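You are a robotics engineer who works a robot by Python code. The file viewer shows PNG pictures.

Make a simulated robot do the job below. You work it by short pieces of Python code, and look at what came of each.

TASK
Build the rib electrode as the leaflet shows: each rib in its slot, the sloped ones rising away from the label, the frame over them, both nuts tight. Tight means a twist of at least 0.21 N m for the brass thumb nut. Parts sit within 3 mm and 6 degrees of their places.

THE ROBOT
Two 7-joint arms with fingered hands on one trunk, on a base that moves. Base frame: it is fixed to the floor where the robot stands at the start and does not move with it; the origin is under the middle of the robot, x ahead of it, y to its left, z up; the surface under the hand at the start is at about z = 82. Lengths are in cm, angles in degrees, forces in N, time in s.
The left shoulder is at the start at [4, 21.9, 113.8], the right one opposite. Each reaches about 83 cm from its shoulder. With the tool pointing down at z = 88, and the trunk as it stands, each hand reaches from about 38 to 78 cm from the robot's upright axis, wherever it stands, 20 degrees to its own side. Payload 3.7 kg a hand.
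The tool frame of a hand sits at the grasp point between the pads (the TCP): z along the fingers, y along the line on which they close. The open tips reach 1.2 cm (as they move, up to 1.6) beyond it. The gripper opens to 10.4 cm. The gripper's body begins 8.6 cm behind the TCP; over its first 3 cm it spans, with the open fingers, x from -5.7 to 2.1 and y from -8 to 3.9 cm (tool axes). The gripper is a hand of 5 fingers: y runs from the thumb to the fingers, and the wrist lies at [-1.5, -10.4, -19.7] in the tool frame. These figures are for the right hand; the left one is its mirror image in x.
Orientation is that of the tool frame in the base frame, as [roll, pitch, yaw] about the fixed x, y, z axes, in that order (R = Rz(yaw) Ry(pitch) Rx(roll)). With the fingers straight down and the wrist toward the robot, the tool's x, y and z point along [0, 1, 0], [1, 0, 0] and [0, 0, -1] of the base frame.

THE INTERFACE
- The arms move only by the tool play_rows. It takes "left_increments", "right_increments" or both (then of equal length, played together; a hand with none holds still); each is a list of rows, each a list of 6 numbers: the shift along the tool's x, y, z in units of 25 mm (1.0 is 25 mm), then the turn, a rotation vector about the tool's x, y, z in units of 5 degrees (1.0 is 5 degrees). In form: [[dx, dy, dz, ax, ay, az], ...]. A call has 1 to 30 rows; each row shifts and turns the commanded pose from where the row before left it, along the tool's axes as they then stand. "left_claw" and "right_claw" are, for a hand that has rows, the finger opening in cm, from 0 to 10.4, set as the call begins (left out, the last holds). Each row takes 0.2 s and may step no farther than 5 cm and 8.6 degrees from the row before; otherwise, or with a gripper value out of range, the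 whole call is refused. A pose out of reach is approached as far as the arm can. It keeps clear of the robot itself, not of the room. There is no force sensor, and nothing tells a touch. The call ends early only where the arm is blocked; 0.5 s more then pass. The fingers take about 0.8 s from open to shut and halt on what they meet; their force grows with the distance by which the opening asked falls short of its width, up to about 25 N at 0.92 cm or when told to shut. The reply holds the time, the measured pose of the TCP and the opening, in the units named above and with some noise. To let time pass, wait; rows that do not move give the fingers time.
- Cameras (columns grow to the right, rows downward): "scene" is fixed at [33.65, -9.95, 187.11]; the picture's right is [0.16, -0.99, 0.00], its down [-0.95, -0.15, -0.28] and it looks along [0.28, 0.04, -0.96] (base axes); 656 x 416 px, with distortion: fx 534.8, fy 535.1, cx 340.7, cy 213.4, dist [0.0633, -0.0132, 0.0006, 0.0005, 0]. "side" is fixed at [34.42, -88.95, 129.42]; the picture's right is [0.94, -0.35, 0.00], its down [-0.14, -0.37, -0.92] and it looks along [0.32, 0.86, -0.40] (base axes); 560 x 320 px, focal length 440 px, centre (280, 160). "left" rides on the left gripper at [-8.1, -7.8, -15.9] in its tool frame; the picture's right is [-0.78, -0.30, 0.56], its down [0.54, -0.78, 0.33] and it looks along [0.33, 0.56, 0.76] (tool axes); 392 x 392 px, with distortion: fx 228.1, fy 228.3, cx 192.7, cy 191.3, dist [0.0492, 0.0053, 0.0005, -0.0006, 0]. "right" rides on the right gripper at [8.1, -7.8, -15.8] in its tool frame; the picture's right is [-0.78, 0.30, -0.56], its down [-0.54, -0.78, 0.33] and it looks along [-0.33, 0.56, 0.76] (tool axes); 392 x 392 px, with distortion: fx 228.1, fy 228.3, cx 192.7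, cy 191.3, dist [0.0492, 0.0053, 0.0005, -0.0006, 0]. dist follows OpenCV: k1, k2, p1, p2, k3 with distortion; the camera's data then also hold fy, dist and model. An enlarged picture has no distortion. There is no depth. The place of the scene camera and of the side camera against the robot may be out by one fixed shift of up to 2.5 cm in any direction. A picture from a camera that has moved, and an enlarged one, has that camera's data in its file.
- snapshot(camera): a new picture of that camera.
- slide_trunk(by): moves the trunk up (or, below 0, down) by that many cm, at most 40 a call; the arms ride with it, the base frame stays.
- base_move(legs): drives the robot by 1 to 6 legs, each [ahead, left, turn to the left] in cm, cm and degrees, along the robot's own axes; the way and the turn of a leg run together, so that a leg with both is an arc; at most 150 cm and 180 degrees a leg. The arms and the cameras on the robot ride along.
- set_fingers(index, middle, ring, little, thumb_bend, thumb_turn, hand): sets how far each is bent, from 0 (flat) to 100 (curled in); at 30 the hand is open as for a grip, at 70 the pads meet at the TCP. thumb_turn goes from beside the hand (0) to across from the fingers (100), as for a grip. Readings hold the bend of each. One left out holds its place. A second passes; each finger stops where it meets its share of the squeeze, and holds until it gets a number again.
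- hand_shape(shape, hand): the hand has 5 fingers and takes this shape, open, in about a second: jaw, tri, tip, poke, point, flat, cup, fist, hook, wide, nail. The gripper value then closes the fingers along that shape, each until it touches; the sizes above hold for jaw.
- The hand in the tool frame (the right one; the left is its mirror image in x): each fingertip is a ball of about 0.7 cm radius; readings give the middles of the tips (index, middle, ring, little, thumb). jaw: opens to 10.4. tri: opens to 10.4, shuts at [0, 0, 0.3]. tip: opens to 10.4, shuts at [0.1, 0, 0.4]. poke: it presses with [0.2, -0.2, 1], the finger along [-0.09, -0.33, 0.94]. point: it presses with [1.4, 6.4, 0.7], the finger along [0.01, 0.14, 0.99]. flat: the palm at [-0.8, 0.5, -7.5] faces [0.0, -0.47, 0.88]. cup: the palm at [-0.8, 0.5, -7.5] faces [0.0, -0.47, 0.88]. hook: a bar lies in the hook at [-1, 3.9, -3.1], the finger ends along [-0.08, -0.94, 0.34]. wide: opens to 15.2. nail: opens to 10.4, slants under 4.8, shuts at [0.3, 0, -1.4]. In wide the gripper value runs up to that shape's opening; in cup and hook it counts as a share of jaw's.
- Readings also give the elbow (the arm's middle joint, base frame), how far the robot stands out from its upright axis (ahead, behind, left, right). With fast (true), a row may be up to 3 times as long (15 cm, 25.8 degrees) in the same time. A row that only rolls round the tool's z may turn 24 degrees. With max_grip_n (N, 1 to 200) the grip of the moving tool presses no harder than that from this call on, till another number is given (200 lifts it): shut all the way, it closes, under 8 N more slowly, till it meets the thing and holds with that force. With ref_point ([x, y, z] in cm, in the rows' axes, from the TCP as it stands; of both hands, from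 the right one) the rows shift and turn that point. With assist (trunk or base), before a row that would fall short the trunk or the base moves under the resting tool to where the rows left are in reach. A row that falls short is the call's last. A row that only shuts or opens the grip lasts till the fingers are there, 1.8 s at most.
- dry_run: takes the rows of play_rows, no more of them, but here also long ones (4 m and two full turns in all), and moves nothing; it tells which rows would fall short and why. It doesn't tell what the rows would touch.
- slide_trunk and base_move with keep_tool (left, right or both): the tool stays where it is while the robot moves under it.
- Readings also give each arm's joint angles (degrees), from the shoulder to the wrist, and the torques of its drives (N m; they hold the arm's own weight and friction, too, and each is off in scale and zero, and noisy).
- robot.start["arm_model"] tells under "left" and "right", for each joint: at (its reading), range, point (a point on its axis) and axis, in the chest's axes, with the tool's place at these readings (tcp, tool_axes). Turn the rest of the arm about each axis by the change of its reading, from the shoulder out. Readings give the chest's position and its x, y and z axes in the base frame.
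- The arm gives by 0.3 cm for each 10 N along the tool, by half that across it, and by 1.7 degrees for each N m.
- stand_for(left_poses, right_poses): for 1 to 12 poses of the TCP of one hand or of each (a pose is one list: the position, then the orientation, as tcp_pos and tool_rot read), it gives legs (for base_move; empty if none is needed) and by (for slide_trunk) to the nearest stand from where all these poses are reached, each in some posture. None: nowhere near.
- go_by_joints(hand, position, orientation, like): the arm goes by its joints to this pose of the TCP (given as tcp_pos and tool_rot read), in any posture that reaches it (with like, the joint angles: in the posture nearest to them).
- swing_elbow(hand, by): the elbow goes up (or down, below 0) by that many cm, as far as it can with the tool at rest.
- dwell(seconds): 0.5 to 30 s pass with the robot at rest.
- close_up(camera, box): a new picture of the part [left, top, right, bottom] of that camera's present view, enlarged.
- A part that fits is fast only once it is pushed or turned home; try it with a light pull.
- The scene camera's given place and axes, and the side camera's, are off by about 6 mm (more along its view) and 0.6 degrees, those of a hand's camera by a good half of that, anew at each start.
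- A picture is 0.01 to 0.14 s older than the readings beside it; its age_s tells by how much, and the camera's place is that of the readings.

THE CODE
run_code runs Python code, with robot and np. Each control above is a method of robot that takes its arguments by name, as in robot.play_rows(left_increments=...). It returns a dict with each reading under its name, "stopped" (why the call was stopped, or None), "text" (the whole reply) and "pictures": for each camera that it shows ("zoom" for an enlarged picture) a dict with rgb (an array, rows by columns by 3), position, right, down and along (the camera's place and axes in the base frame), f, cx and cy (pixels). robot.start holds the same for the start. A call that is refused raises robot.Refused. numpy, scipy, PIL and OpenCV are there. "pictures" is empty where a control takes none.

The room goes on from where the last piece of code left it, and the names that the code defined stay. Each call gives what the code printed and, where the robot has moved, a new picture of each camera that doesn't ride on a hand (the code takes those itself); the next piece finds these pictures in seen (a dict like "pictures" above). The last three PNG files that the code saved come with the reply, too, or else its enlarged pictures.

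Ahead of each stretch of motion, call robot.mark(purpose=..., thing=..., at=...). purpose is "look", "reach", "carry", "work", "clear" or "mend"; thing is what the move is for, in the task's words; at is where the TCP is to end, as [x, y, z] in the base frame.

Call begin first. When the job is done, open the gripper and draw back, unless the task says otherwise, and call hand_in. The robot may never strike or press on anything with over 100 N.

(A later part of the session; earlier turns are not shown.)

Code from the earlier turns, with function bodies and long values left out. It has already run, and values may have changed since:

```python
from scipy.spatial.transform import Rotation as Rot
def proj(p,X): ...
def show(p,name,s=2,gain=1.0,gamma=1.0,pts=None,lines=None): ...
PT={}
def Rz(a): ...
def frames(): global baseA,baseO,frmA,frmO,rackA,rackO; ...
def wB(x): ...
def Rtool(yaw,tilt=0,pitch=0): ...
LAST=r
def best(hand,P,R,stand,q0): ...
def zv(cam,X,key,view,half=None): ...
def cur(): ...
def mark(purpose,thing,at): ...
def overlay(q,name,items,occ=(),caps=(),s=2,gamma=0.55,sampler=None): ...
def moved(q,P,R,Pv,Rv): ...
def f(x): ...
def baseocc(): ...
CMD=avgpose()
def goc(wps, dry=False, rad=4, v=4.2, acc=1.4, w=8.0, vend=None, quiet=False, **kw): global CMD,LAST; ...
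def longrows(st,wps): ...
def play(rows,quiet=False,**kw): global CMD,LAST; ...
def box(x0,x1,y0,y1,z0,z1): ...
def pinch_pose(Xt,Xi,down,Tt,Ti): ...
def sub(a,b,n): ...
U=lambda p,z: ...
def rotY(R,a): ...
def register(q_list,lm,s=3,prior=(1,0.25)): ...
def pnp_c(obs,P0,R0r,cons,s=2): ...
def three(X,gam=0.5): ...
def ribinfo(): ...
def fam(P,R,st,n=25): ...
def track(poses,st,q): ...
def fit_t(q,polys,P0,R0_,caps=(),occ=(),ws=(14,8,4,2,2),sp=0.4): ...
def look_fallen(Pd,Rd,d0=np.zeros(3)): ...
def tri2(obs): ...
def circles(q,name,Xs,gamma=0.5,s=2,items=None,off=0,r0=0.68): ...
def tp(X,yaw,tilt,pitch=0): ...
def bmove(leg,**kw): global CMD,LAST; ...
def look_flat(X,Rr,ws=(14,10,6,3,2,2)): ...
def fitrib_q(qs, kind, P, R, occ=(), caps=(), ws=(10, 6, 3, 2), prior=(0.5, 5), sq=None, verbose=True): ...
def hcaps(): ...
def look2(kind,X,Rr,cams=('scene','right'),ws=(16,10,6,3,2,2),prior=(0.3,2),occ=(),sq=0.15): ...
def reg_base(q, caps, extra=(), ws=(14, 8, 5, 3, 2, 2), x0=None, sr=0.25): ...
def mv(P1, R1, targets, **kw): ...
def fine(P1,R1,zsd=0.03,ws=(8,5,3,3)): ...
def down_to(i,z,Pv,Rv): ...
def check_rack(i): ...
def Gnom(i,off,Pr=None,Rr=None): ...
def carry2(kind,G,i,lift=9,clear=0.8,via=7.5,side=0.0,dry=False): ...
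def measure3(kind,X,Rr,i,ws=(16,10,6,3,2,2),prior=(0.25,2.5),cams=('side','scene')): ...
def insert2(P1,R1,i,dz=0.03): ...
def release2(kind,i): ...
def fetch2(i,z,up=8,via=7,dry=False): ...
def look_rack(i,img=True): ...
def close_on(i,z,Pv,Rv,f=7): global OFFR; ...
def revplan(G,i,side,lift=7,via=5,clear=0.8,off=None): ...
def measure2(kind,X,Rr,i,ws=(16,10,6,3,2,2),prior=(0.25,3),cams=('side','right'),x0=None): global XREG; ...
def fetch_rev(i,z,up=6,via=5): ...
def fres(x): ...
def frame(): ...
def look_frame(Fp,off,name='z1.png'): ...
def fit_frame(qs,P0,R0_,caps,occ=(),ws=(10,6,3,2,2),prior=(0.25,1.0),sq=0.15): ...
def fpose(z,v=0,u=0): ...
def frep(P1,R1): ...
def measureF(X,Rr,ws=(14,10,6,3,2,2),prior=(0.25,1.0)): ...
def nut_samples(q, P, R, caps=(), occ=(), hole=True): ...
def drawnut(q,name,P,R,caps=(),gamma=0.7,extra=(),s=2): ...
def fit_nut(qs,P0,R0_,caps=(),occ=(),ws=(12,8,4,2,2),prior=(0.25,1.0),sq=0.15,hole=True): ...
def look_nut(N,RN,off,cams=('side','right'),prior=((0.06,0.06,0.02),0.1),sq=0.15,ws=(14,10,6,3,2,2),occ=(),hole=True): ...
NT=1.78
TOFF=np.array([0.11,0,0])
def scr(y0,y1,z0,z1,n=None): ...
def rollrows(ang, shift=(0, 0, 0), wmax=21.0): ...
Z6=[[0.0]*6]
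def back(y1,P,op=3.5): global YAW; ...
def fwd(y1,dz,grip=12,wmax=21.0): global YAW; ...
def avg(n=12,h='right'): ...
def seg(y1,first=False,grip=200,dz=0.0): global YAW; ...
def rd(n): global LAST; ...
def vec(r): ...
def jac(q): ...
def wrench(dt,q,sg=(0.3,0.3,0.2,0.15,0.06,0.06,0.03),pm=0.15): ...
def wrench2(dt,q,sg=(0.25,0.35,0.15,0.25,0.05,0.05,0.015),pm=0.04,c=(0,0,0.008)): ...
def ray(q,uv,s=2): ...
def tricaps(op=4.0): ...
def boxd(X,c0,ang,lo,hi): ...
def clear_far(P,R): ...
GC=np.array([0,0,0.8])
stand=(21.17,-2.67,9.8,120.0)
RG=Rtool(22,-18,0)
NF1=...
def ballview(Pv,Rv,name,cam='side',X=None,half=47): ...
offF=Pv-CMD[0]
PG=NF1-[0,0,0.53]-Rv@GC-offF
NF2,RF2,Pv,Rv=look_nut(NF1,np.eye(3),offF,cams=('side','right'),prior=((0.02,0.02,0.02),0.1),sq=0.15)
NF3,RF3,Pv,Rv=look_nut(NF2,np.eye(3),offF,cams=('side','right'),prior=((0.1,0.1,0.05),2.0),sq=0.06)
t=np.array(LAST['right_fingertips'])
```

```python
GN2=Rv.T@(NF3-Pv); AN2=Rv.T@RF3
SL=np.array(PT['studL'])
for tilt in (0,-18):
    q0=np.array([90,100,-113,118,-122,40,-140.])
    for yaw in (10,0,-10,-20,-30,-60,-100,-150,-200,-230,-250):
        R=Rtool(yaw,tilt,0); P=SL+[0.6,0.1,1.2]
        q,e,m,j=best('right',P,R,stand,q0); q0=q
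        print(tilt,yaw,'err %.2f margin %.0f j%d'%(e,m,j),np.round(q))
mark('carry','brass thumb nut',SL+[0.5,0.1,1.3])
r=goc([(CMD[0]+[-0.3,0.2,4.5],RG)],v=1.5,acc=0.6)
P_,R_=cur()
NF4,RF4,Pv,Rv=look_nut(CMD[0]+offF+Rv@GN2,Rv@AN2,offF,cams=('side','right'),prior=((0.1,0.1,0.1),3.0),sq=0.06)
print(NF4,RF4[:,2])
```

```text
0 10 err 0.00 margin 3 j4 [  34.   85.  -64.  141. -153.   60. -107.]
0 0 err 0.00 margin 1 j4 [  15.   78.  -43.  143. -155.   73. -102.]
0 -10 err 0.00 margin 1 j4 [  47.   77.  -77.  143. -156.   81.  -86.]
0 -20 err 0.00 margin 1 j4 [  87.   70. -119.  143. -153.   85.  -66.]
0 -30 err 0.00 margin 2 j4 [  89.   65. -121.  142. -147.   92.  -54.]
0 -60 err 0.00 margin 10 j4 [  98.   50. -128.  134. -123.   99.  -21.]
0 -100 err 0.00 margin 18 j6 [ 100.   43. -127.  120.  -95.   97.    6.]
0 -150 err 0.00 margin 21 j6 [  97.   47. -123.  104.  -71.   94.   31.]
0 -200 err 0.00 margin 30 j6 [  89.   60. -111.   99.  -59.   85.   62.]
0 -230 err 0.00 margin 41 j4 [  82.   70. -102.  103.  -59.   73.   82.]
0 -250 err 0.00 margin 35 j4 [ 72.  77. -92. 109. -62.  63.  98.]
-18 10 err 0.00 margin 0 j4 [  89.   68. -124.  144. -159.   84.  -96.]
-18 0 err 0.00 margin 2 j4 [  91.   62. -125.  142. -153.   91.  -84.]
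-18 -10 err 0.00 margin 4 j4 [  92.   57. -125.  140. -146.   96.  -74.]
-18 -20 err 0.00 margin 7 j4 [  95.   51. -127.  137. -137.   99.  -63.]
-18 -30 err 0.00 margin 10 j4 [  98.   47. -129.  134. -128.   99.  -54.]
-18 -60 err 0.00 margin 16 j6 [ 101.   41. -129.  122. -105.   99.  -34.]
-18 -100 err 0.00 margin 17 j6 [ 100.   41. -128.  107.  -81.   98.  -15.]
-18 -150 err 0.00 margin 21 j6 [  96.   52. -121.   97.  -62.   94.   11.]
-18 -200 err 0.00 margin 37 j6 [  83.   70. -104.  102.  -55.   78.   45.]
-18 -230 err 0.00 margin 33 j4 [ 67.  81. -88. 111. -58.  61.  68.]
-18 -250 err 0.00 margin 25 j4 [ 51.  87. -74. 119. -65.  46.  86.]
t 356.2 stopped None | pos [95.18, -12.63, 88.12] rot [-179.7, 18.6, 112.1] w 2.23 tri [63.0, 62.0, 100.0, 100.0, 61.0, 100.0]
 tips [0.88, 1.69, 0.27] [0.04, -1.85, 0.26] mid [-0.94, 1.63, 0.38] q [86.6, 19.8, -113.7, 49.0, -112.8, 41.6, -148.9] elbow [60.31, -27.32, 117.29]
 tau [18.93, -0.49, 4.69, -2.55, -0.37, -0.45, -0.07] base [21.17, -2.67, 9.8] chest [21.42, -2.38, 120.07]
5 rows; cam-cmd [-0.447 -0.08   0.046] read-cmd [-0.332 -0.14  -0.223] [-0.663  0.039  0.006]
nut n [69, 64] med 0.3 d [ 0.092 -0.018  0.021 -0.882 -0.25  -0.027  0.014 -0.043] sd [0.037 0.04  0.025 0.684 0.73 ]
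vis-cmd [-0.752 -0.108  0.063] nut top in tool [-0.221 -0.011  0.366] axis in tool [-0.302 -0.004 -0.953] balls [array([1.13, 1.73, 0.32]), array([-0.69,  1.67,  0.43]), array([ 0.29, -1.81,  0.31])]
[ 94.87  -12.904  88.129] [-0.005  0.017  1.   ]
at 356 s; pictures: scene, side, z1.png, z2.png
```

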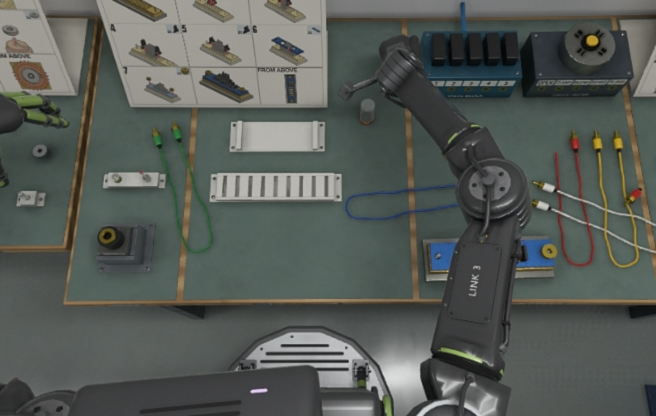

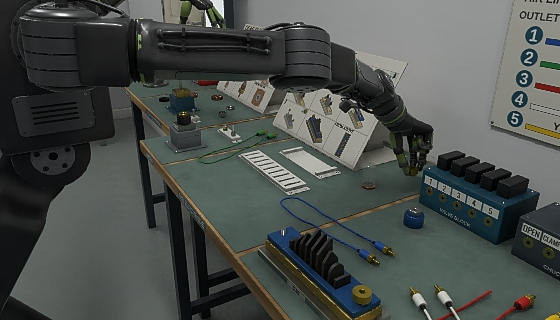

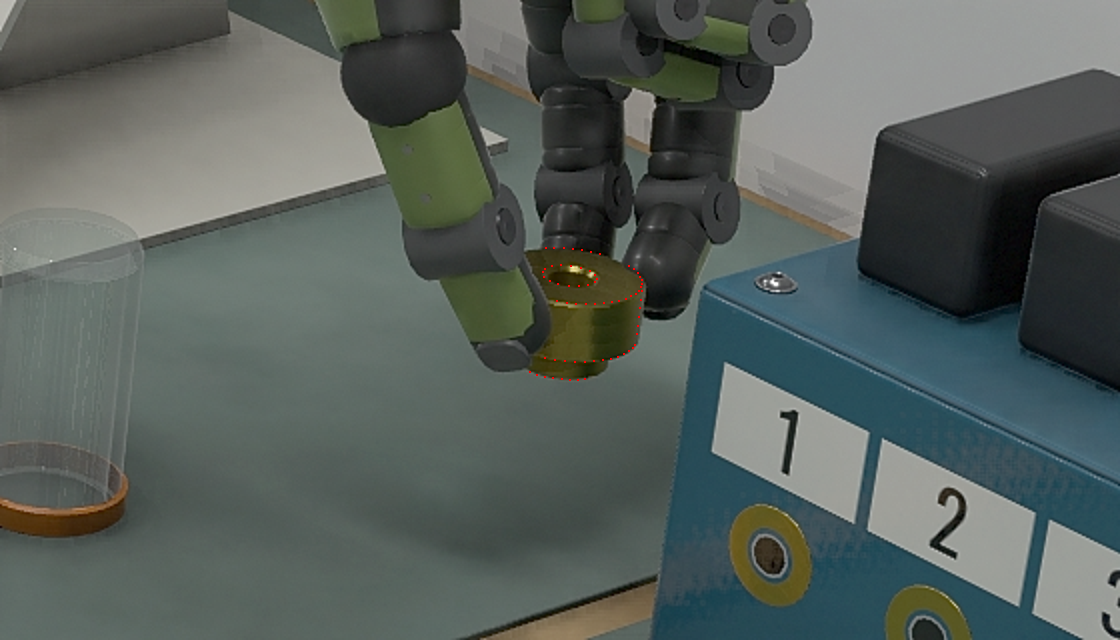

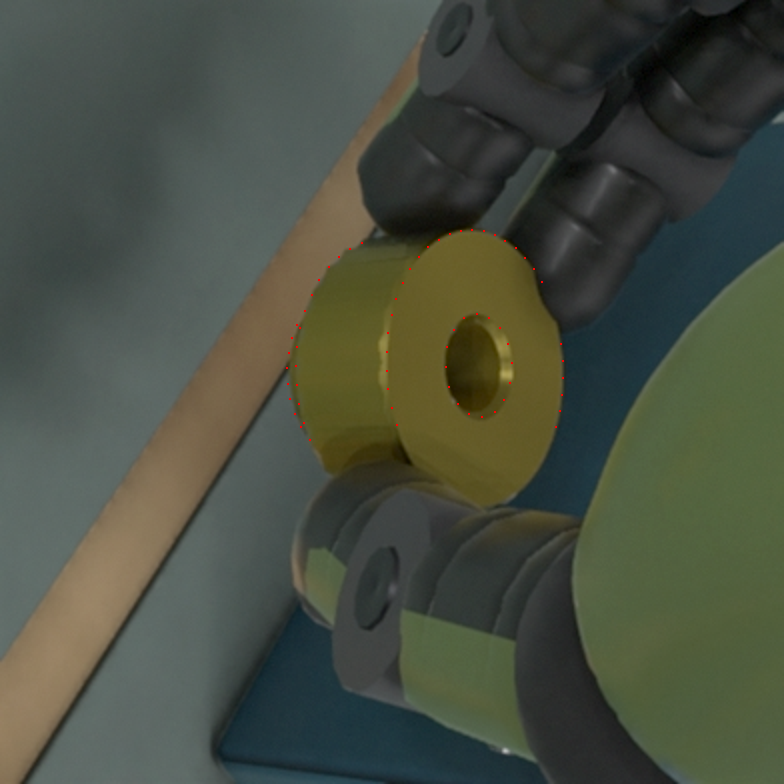

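```python
GN2=Rv.T@(NF4-Pv); AN2=Rv.T@RF4
def clear_ribs(P,R,op=3.5):
    hp,hr=tricaps(op); X=hp@R.T+P; d=[]
    for u,top in zip(np.linspace(-6.23,6.23,9),(87.51,88.9,90.1,91.44,91.44,91.44,90.1,88.9,87.51)):
        d.append((boxd(X,(baseO[0],baseO[1],0),baseA,(-2.0,u-0.3,80),(2.0,u+0.3,top))-hr).min())
    return min(d),(X[:,2]-hr).min()-86.09
print([ (y,np.round(clear_ribs(np.r_[SL[:2],88.05],Rtool(y)),2)) for y in (-30,-50,-79,-100,-130,-170,-230,-259)])
print([ (y,np.round(clear_ribs(np.r_[SL[:2],88.6],Rtool(y,-18),2.2),2)) for y in (-20,-50,-79,-100,-130,-170,-230,-259)])
RS=Rtool(-20,-17.5,0); offS=np.array([-0.55,-0.1,0.15])
PH=SL+[0,0,NT+0.9]-RS@GN2-offS
wps=[(np.array([93.5,-12.3,91.5]),RG),(np.array([86,-14,93.0]),Rtool(14,-18)),(np.array([66,-23,93.0]),Rtool(-16,-17.6)),(PH+[0.3,0,2.2],RS),(PH,RS)]
print([np.round(clear_far(p+offF,R_)[:2],1) for p,R_ in wps[:2]])
d=robot.dry_run(right_increments=longrows(CMD,wps))['text']; print(d[:300])
if d.startswith('every row'):
    mark('carry','brass thumb nut',PH-[0,0,1.6])
    r=goc(wps,rad=4,v=3.6,acc=1.0,vend=0.5)
    NL1,RL1,Pv,Rv=look_nut(CMD[0]+offS+CMD[1]@GN2,CMD[1]@AN2,offS,cams=('side','scene','right'),prior=((0.25,0.25,0.2),2.0),sq=0.3)
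    print(NL1,NL1-RL1[:,2]*NT-SL,RL1[:,2])
```

```text
[(-30, array([0.42, 0.36])), (-50, array([0.07, 0.36])), (-79, array([0.13, 0.36])), (-100, array([0.02, 0.36])), (-130, array([0.47, 0.36])), (-170, array([2.13, 0.36])), (-230, array([0.52, 0.36])), (-259, array([0.19, 0.36]))]
[(-20, array([1.13, 0.67])), (-50, array([0.89, 0.67])), (-79, array([0.76, 0.67])), (-100, array([0.64, 0.67])), (-130, array([0.9 , 0.67])), (-170, array([2.18, 0.67])), (-230, array([1.27, 0.67])), (-259, array([1.01, 0.67]))]
[array([4.2, 5.6]), array([6.3, 5.5])]
every row is in reach
right fingertips at the last pose, as now bent (base frame): [[61.0, -24.7, 89.4], [60.4, -26.3, 89.9], [58.6, -25.0, 97.0], [58.1, -25.8, 97.9], [57.3, -24.2, 89.7]]
t 360.5 stopped None | pos [59.1, -24.87, 90.0] rot [-180.0, 18.0, 69.8] w 2.28 tri [63.0, 63.0, 100.0, 100.0, 61.0, 100.0]
 tips [0.88, 1.69, 0.27] [0.02, -2.03, 0.22] mid [-0.94, 1.63, 0.38] q [95.4, 52.5, -124.6, 139.0, -135.8, 101.0, -63.9] elbow [53.07, -43.95, 121.11]
 tau [9.86, -1.94, 4.5, 0.63, -0.47, 0.54, -0.05] base [21.17, -2.67, 9.8] chest [21.4, -2.43, 120.02]
17 rows; cam-cmd [-0.451  0.21   0.073] read-cmd [-0.333 -0.146 -0.014] [-0.47   0.172 -0.2  ]
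nut n [76, 1, 70] med 0.3 d [-0.064  0.143  0.068 -1.763 -0.544  0.011 -0.059 -0.008] sd [0.057 0.144 0.092 0.556 0.681]
vis-cmd [-0.561 -0.041  0.158] nut top in tool [-0.179 -0.089  0.292] axis in tool [-0.279 -0.    -0.96 ] balls [array([1.09, 1.81, 0.4 ]), array([-0.73,  1.75,  0.51]), array([ 0.23, -1.91,  0.35])]
[ 58.7   -24.979  89.95 ] [-0.08   0.09   0.969] [0.009 0.03  1.   ]
at 361 s; pictures: scene, side, z1.png, z2.png, z3.png
```

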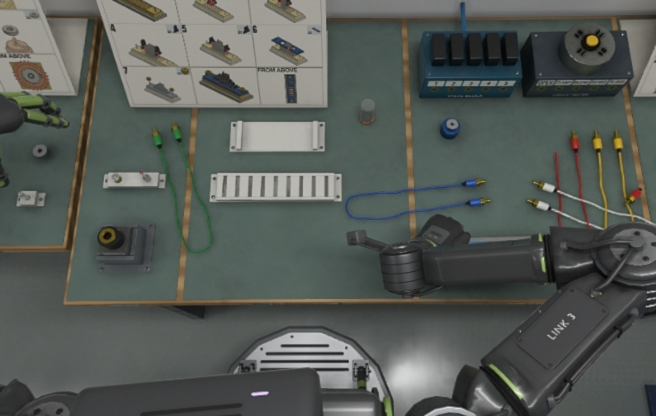

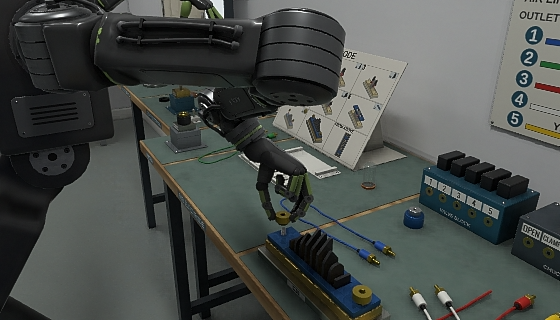

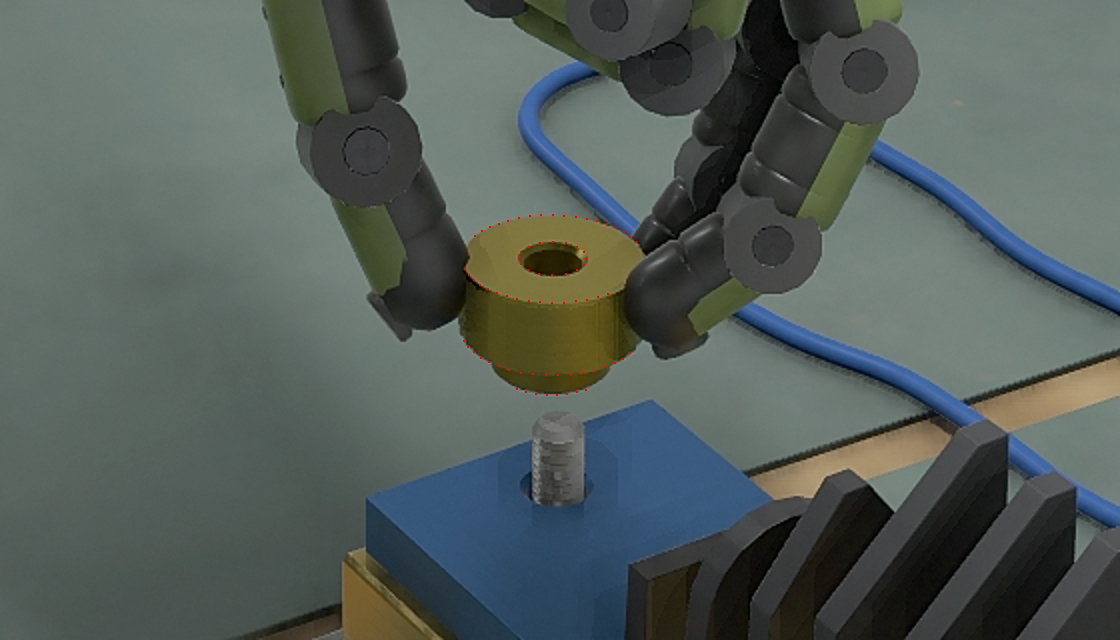

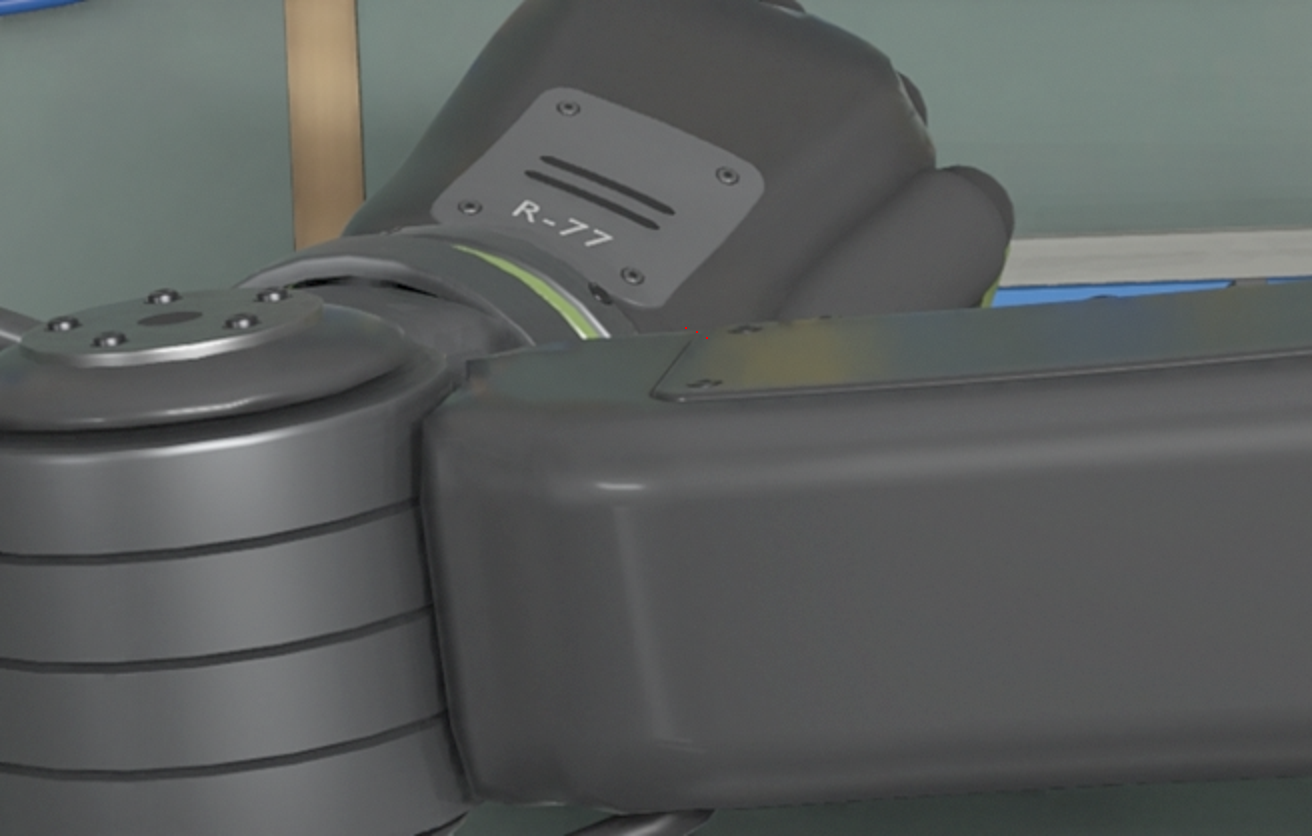

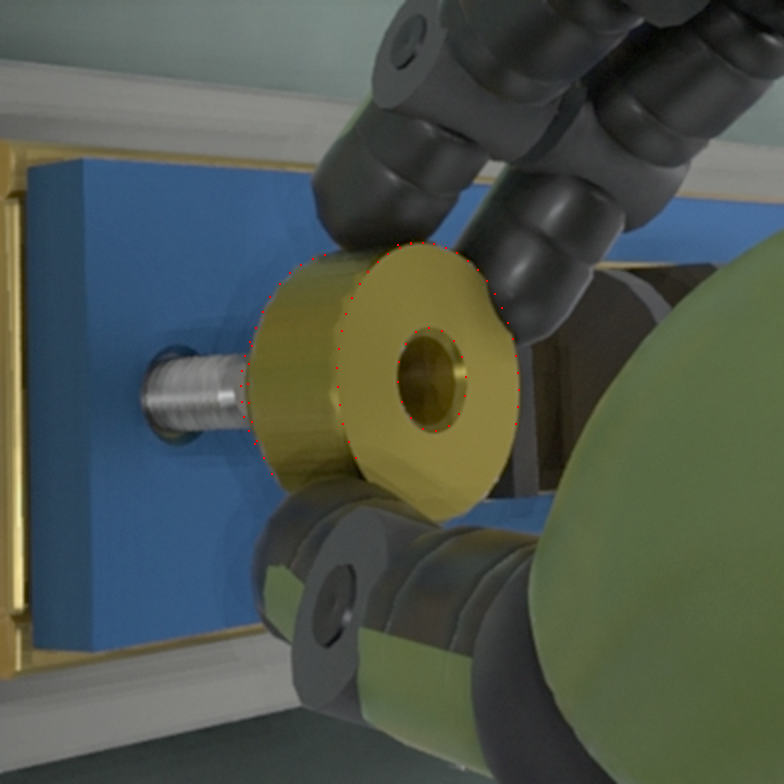

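```python
FZ=85.11
FP=wB([0.055,0.01,FZ]); FR=Rz(baseA+0.64)
def studlines(q,S,z0=86.09):
    return [proj(q,np.array([S+[0.39*np.cos(a),0.39*np.sin(a),z-S[2]] for a in np.linspace(0,2*np.pi,40)])) for z in (z0,S[2]-0.1)]
def handfix(off,FP,FR,prior=((0.05,0.01,0.002),(0.01,0.01,0.1))):
    P,R,caps,big=hcaps(); d0=P-CMD[0]-off
    caps=[(a-d0,b-d0,r_) for a,b,r_ in caps]+[(CMD[0]+off+R@[0,0,0.5],CMD[0]+off+R@[0.3,0,1.5],1.6)]
    qs=zv('side',[FP],'b_side','bx',80)
    qh=zv('right',[SL-[0,0.5,1.0]],'b_hand','dx',75); qh=moved(qh,P,R,P-d0,R); qh['cam']='right'
    P1,R1,dh=fit_frame([qs,qh],FP,FR,caps,occ=baseocc(),ws=(12,8,5,3,2,2),prior=prior,sq=0.4)
    overlay(qs,'z1.png',[(frame(),P1,R1)],caps=caps,occ=baseocc(),gamma=0.65)
    overlay(qh,'z2.png',[(frame(),P1+dh,R1)],caps=caps,occ=baseocc(),gamma=0.65)
    print('off',off-dh); return off-dh,P1,R1,qh,dh
off2,FP1,FR1,qh,dh=handfix(offS,FP,FR)
q=zv('side',[SL],'tmp','dx',24); show(q,'z3.png',s=2,gamma=0.7,lines=studlines(q,SL))
```

```text
fit n [823, 217] med 0.28 inl 0.92 d [ 0.037 -0.003 -0.     0.    -0.     0.003 -0.015 -0.064 -0.046] sd [0.01  0.009 0.002 0.01  0.01  0.06 ]
off [-0.535 -0.036  0.196]
at 361 s; pictures: z1.png, z2.png, z3.png
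```

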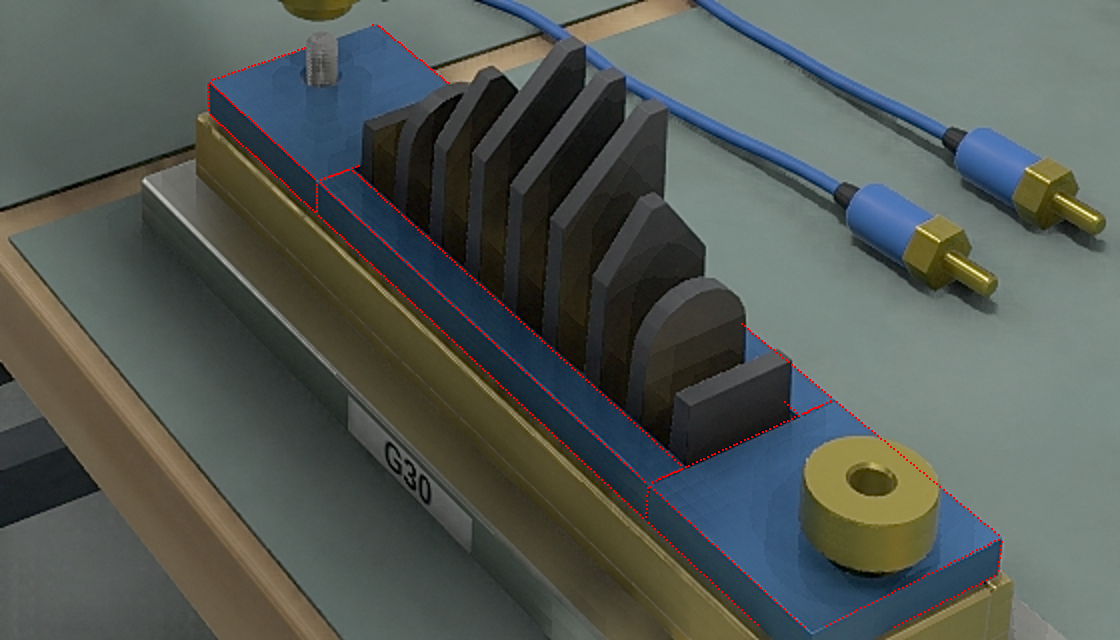

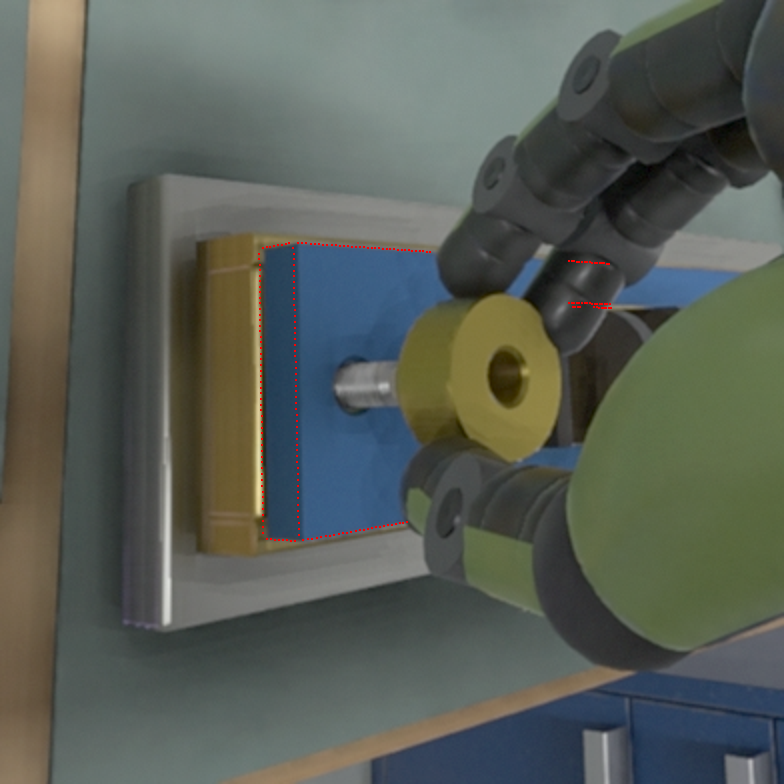

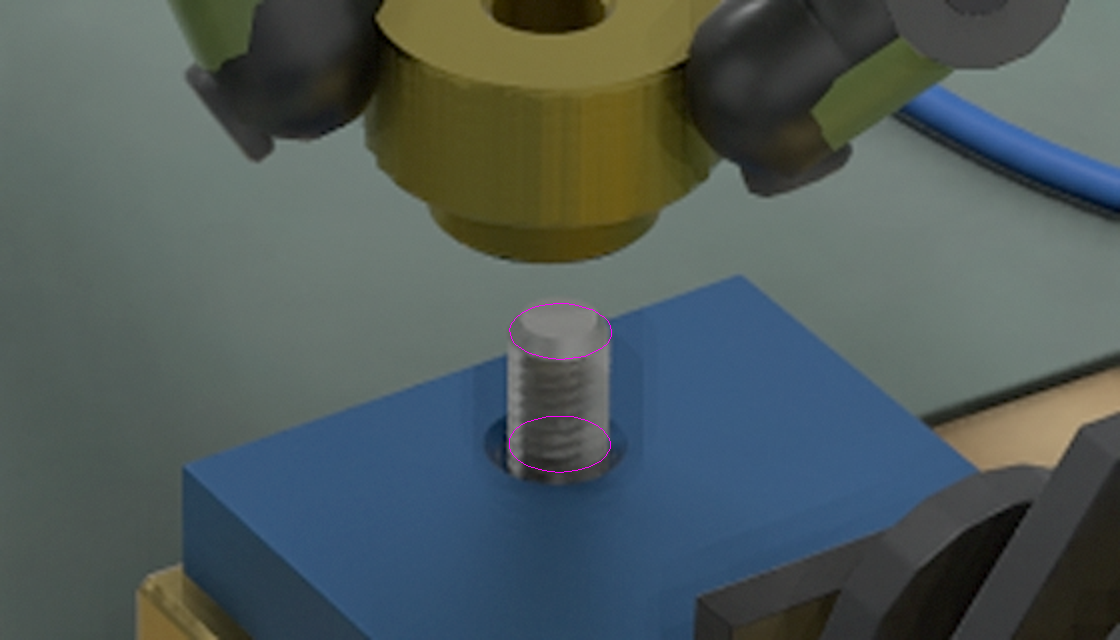

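```python
NL2,RL2,Pv,Rv=look_nut(NL1,RL1,off2,cams=('side','right'),prior=((0.25,0.25,0.2),2.0),sq=0.03)
bot=NL2-RL2[:,2]*NT; print(NL2,bot-SL,RL2[:,2])
P,R=cur(); d0=P-CMD[0]-off2; q=zv('right',[SL],'tmp','dx',45); q=moved(q,P,R,P-d0,R); show(q,'z3.png',s=2,gamma=0.7,lines=studlines(q,SL))
```

```text
nut n [77, 69] med 0.34 d [ 0.008 -0.016  0.008 -0.133 -0.021  0.018 -0.003  0.008] sd [0.018 0.027 0.018 0.581 0.641]
vis-cmd [-0.554 -0.033  0.189] nut top in tool [-0.192 -0.08   0.32 ] axis in tool [-0.277  0.    -0.961] balls [array([1.1 , 1.8 , 0.37]), array([-0.72,  1.74,  0.48]), array([ 0.24, -1.92,  0.32])]
[ 58.708 -24.995  89.958] [-0.074  0.071  0.977] [0.01  0.032 0.999]
at 361 s; pictures: z1.png, z2.png, z3.png
```

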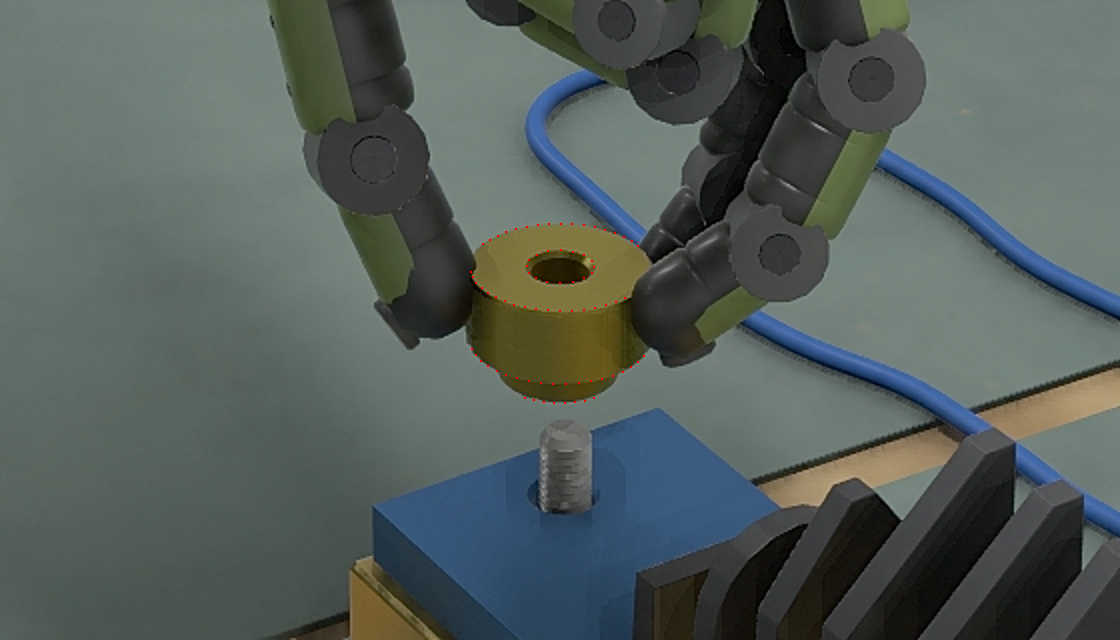

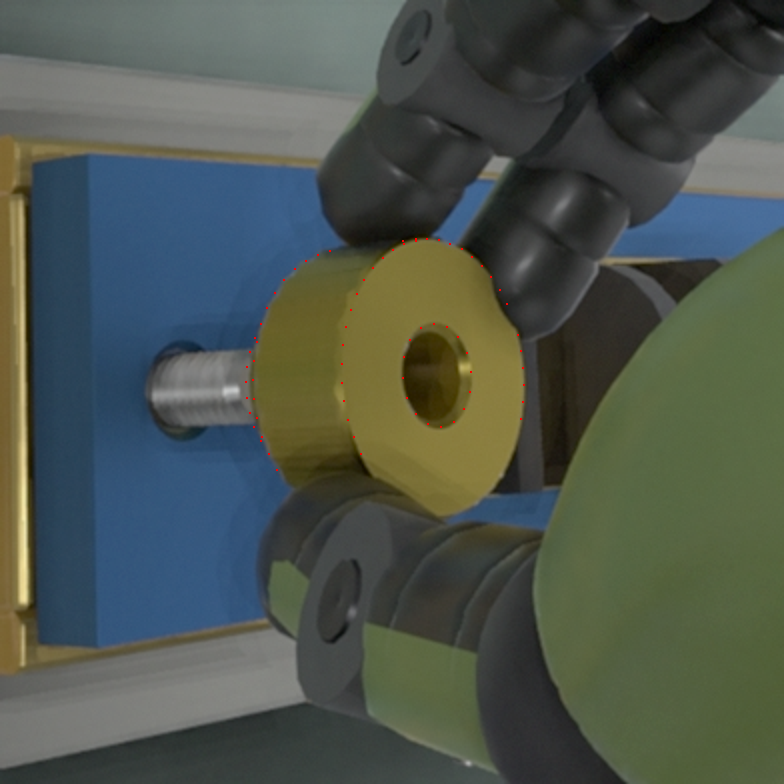

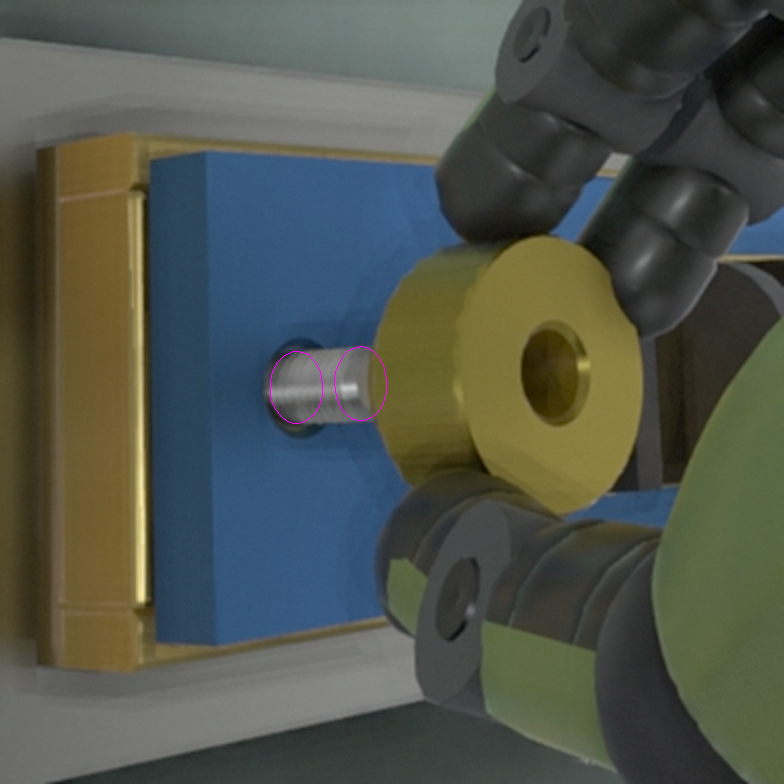

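```python
ax=np.cross(RL2[:,2],[0,0,1]); Dc=Rot.from_rotvec(ax*0.95).as_matrix()
tgt=SL+[-0.01,0,0]; Rn=Dc@CMD[1]; offL=Pv-CMD[0]
rel=Dc@(Pv-bot)   # TCP from the nut's bottom
P1=tgt+[0,0,0.35]+rel-offL; P2=tgt+[0,0,-0.58]+rel-offL
mark('carry','brass thumb nut',P2)
r=goc([(P1,Rn),(P2,Rn)],v=0.3,acc=0.2,rad=0.2)
NL3,RL3,Pv,Rv=look_nut(tgt+[0,0,NT-0.55],np.eye(3),offL,cams=('side','right'),prior=((0.08,0.08,0.2),2.0),sq=0.06)
print(NL3,NL3-RL3[:,2]*NT-SL,RL3[:,2])
```

```text
t 362.2 stopped None | pos [59.07, -25.1, 88.46] rot [-179.5, 16.1, 70.0] w 2.22 tri [63.0, 63.0, 100.0, 100.0, 61.0, 100.0]
 tips [0.88, 1.69, 0.27] [0.02, -2.03, 0.22] mid [-0.94, 1.63, 0.38] q [93.4, 53.7, -125.9, 138.3, -139.7, 98.3, -63.2] elbow [53.01, -44.26, 120.06]
 tau [9.71, -1.75, 4.7, 0.7, -0.67, 0.35, -0.01] base [21.17, -2.67, 9.8] chest [21.42, -2.47, 120.02]
6 rows; cam-cmd [-0.443 -0.     0.045] read-cmd [-0.407 -0.244 -0.007] [-0.245  0.534 -0.138]
nut n [78, 69] med 0.34 d [-0.003 -0.018 -0.098 -0.383 -0.204  0.008  0.003  0.022] sd [0.021 0.041 0.028 0.522 0.694]
vis-cmd [-0.562 -0.036  0.167] nut top in tool [-0.194 -0.068  0.369] axis in tool [-0.273 -0.012 -0.962] balls [array([1.1 , 1.79, 0.32]), array([-0.72,  1.73,  0.43]), array([ 0.24, -1.93,  0.27])]
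[ 58.75  -25.14   88.334] [-0.007 -0.03  -0.648] [-0.004  0.007  1.   ]
at 362 s; pictures: scene, side, z1.png, z2.png
```

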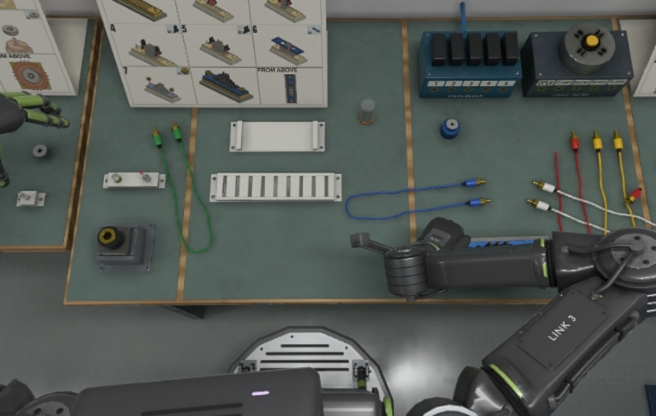

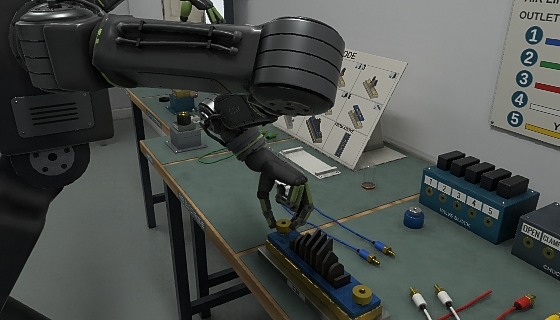

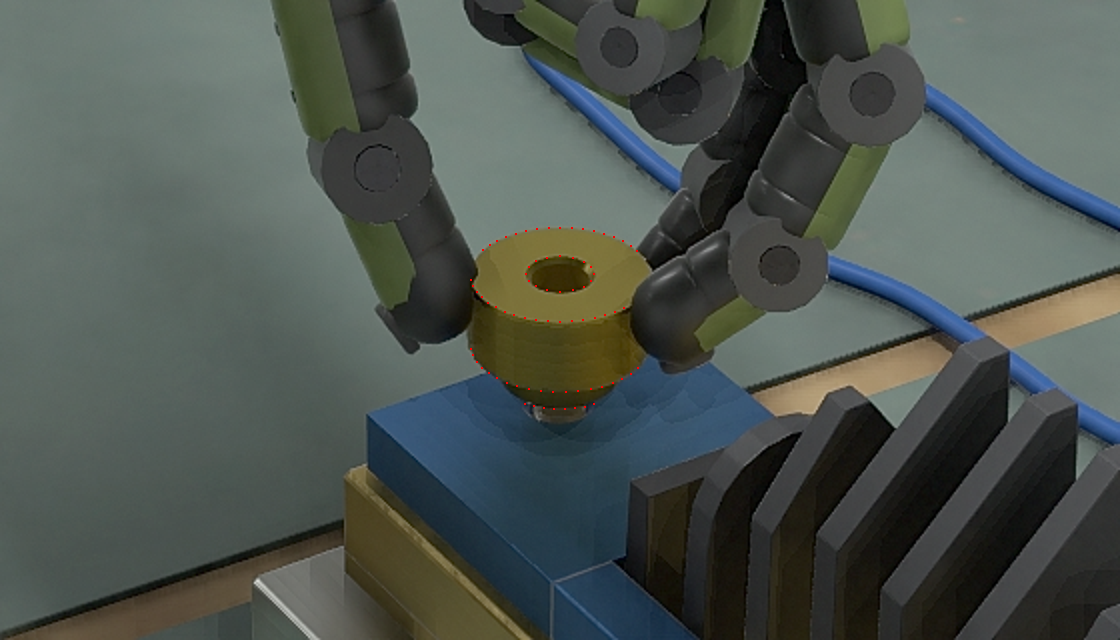

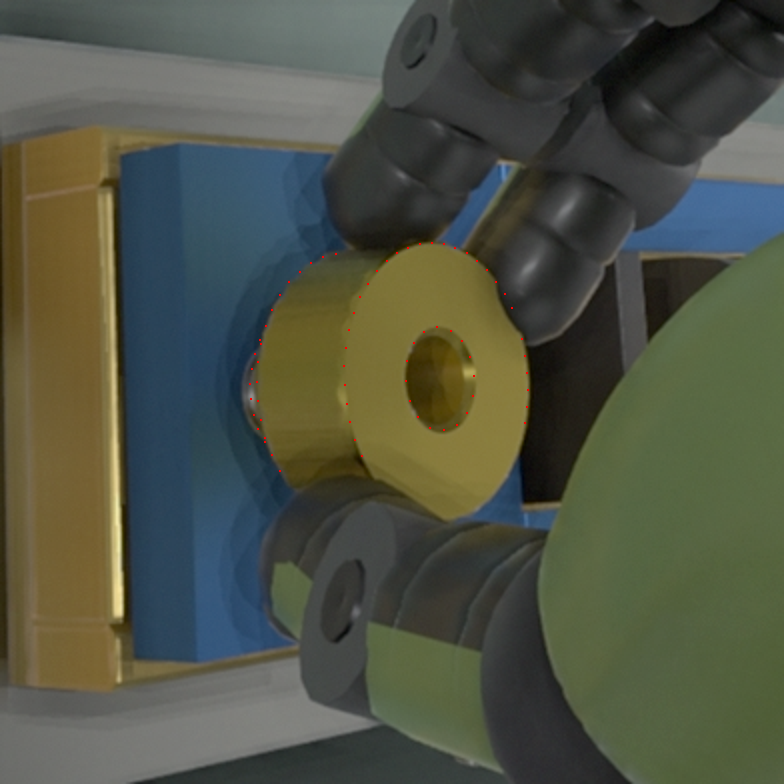

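```python
AX=np.r_[NL3[:2],0]; offL=Pv-CMD[0]; cL=offL-Rz(-20)@TOFF; R00=CMD[1].copy(); Pv0=Pv.copy()
wps=[]
n=26
for k in range(1,n+1):
    a=-210*k/n; dz=-0.16*min(1,k/2)-0.08*k/n
    wps.append((AX+Rz(a)@(Pv0-AX)+[0,0,dz]-(cL+Rz(-20+a)@TOFF),Rz(a)@R00))
rows=longrows(CMD,wps); d=robot.dry_run(right_increments=rows)['text']; print(d[:300])
if d.startswith('every row'):
    mark('work','brass thumb nut',wps[-1][0])
    r=play(rows); YAW=-230
    NL4,RL4,Pv,Rv=look_nut(np.r_[NL3[:2],88.22],np.eye(3),cL+Rz(-230)@TOFF+[0,0,0.1],cams=('side','right'),prior=((0.02,0.02,0.2),0.5),sq=0.15)
    print(NL4,NL4-RL4[:,2]*NT-SL,RL4[:,2])
```

```text
every row is in reach
right fingertips at the last pose, as now bent (base frame): [[57.2, -24.6, 87.7], [58.5, -23.5, 88.1], [59.6, -25.3, 95.3], [60.5, -24.7, 96.1], [60.2, -26.9, 88.0]]
t 367.8 stopped None | pos [58.95, -25.31, 88.3] rot [179.9, 15.0, -140.3] w 2.29 tri [63.0, 62.0, 100.0, 100.0, 61.0, 100.0]
 tips [0.88, 1.69, 0.27] [-0.02, -1.91, 0.23] mid [-0.89, 1.82, 0.42] q [83.7, 79.8, -107.7, 110.6, -56.6, 59.5, 67.9] elbow [41.5, -52.85, 119.08]
 tau [7.23, 1.79, 5.6, -0.56, 0.31, 0.24, 0.1] base [21.17, -2.67, 9.8] chest [21.38, -2.56, 120.37]
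nut n [73, 64] med 0.36 d [-0.     0.001  0.041  0.048 -0.04   0.02   0.039  0.025] sd [0.014 0.019 0.017 0.377 0.431]
vis-cmd [-0.757  0.048  0.242] nut top in tool [-0.265 -0.05   0.287] axis in tool [-0.258  0.001 -0.966] balls [array([1.18, 1.77, 0.4 ]), array([-0.59,  1.9 ,  0.55]), array([ 0.28, -1.83,  0.36])]
[ 58.75  -25.139  88.261] [-0.012 -0.015 -0.721] [-0.001 -0.001  1.   ]
at 368 s; pictures: scene, side, z1.png, z2.png
```

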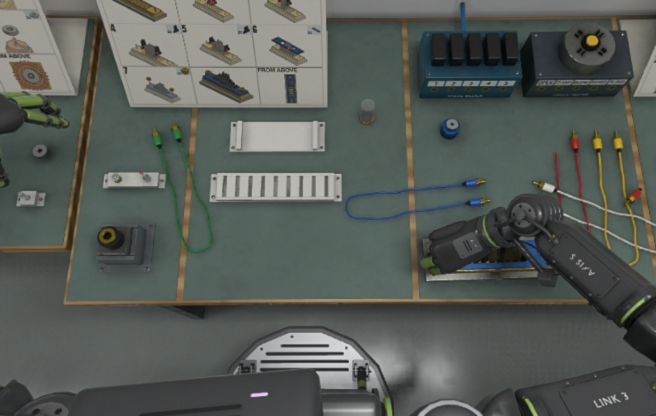

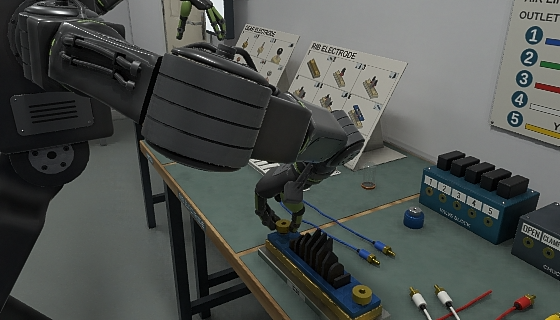

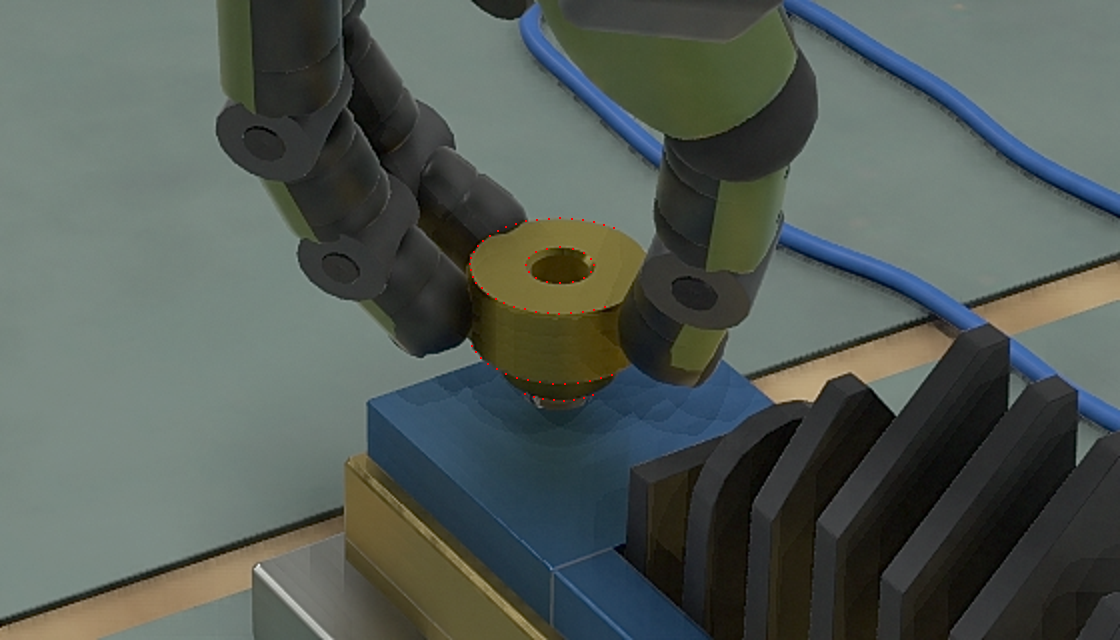

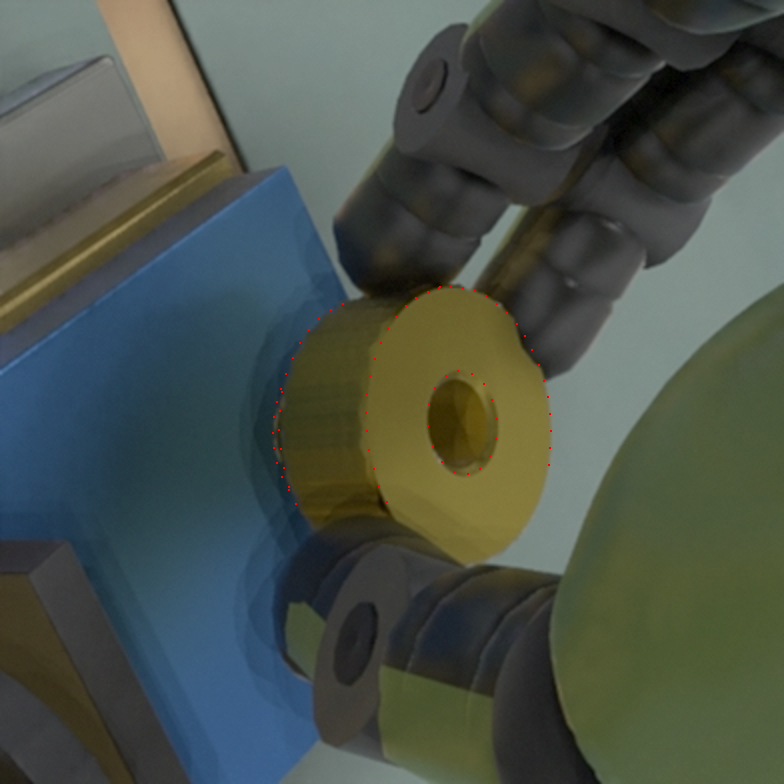

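```python
q0=np.array(LAST['right_joint angles'])
for yaw in (-230,-180,-130,-120,-180,-250,-280,-300,-320,-335):
    q,e,m,j=best('right',SL+[0.6,0.1,1.0],Rtool(yaw),stand,q0); q0=q
    print(yaw,'err %.2f margin %.0f j%d'%(e,m,j),np.round(q))
offU=np.array([-0.66,0.02,0.16])
CL=np.r_[NL4[:2],0]-np.r_[offU[:2],0]+[0,0,NL4[2]+0.24-offU[2]]
w1=[(CL,Rtool(-180,-8)),(CL,Rtool(-128))]
w2=[(CL,Rtool(y)) for y in (-160,-200,-240,-280,-300,-310,-320,-330)]
print(CL,CMD[0]); print(robot.dry_run(right_increments=longrows(CMD,w1+w2))['text'][:500])
```

```text
-230 err 0.00 margin 41 j4 [ 78.  70. -98. 103. -60.  74.  83.]
-180 err 0.00 margin 26 j6 [  93.   54. -117.   99.  -62.   89.   49.]
-130 err 0.00 margin 20 j6 [  99.   44. -125.  109.  -79.   95.   21.]
-120 err 0.00 margin 19 j6 [  99.   43. -126.  112.  -84.   96.   16.]
-180 err 0.00 margin 26 j6 [  93.   54. -117.   99.  -62.   89.   49.]
-250 err 0.00 margin 35 j4 [ 76.  77. -96. 109. -61.  62.  98.]
-280 err 0.00 margin 25 j4 [ 64.  85. -87. 119. -73.  43. 128.]
-300 err 0.00 margin 10 j7 [  2.  88. -27. 126. -95.  35. 162.]
-320 err 0.00 margin 11 j4 [-38. 125. -10. 133. -15. -19. 114.]
-335 err 0.00 margin 6 j4 [-38. 110.  -2. 138.  17. -35.  87.]
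[ 59.41  -25.159  88.341] [ 59.22  -25.359  88.227]
right hand would fall short: row 8, 9, 10 (row 8: joint 3, 7 at its end (1 is at the shoulder); short by 0.1 cm and 5.0 degrees; another posture of the arm reaches the last pose; with assist the robot looks for a place from which the rows are in reach)
right fingertips at the last pose, as now bent (base frame): [[60.1, -23.6, 88.1], [61.0, -25.1, 88.0], [59.9, -27.5, 95.0], [60.4, -28.7, 95.5], [57.4, -26.2, 88.2]]
at 368 s; pictures: scene, side
```

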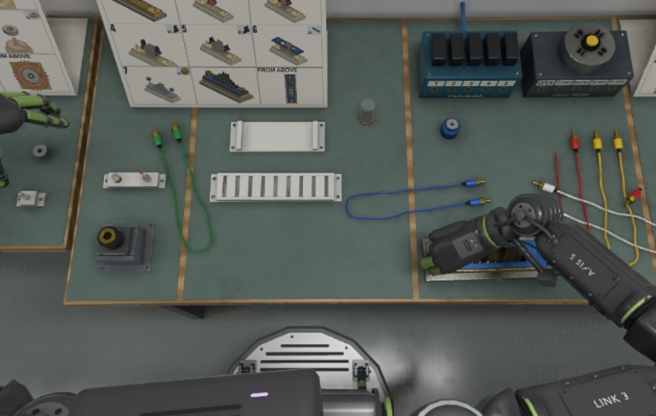

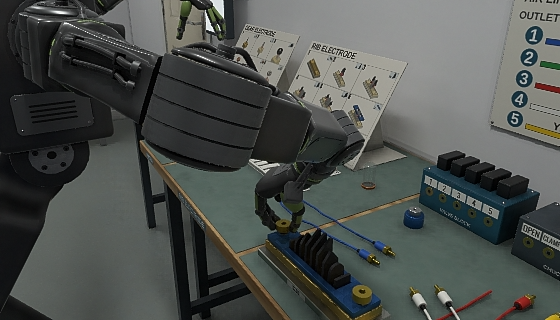

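```python
q=zv('side',[tgt+[0,0,NT-0.55]-[0,0,0.9]],'tmp','dx',47)
for nm,uv,x in (('mid DIP',(778,264),-1.55),('mid PIP',(870,93),-1.65),('mid ball',(672,315),-0.9),('nail a',(713,355),-0.9),('nail b',(668,371),-1.3),('thumb IP',(377,167),-0.8),('thumb ball',(432,298),0),('th nail a',(374,303),0),('th nail b',(414,352),0)):
    o,d=ray(q,uv); o=R00.T@(o-Pv0); d=R00.T@d
    print(nm,np.round(o+d*(x-o[0])/d[0],2))
```

```text
mid DIP [-1.55  3.07 -0.18]
mid PIP [-1.65  4.37 -2.76]
mid ball [-0.9   1.55  0.77]
nail a [-0.9   2.16  1.38]
nail b [-1.3   1.48  1.5 ]
thumb IP [-0.8  -2.79 -1.44]
thumb ball [ 0.   -1.98  0.78]
th nail a [ 0.   -2.85  0.85]
th nail b [ 0.   -2.25  1.6 ]
at 368 s; pictures: 1336_zoom.png
```

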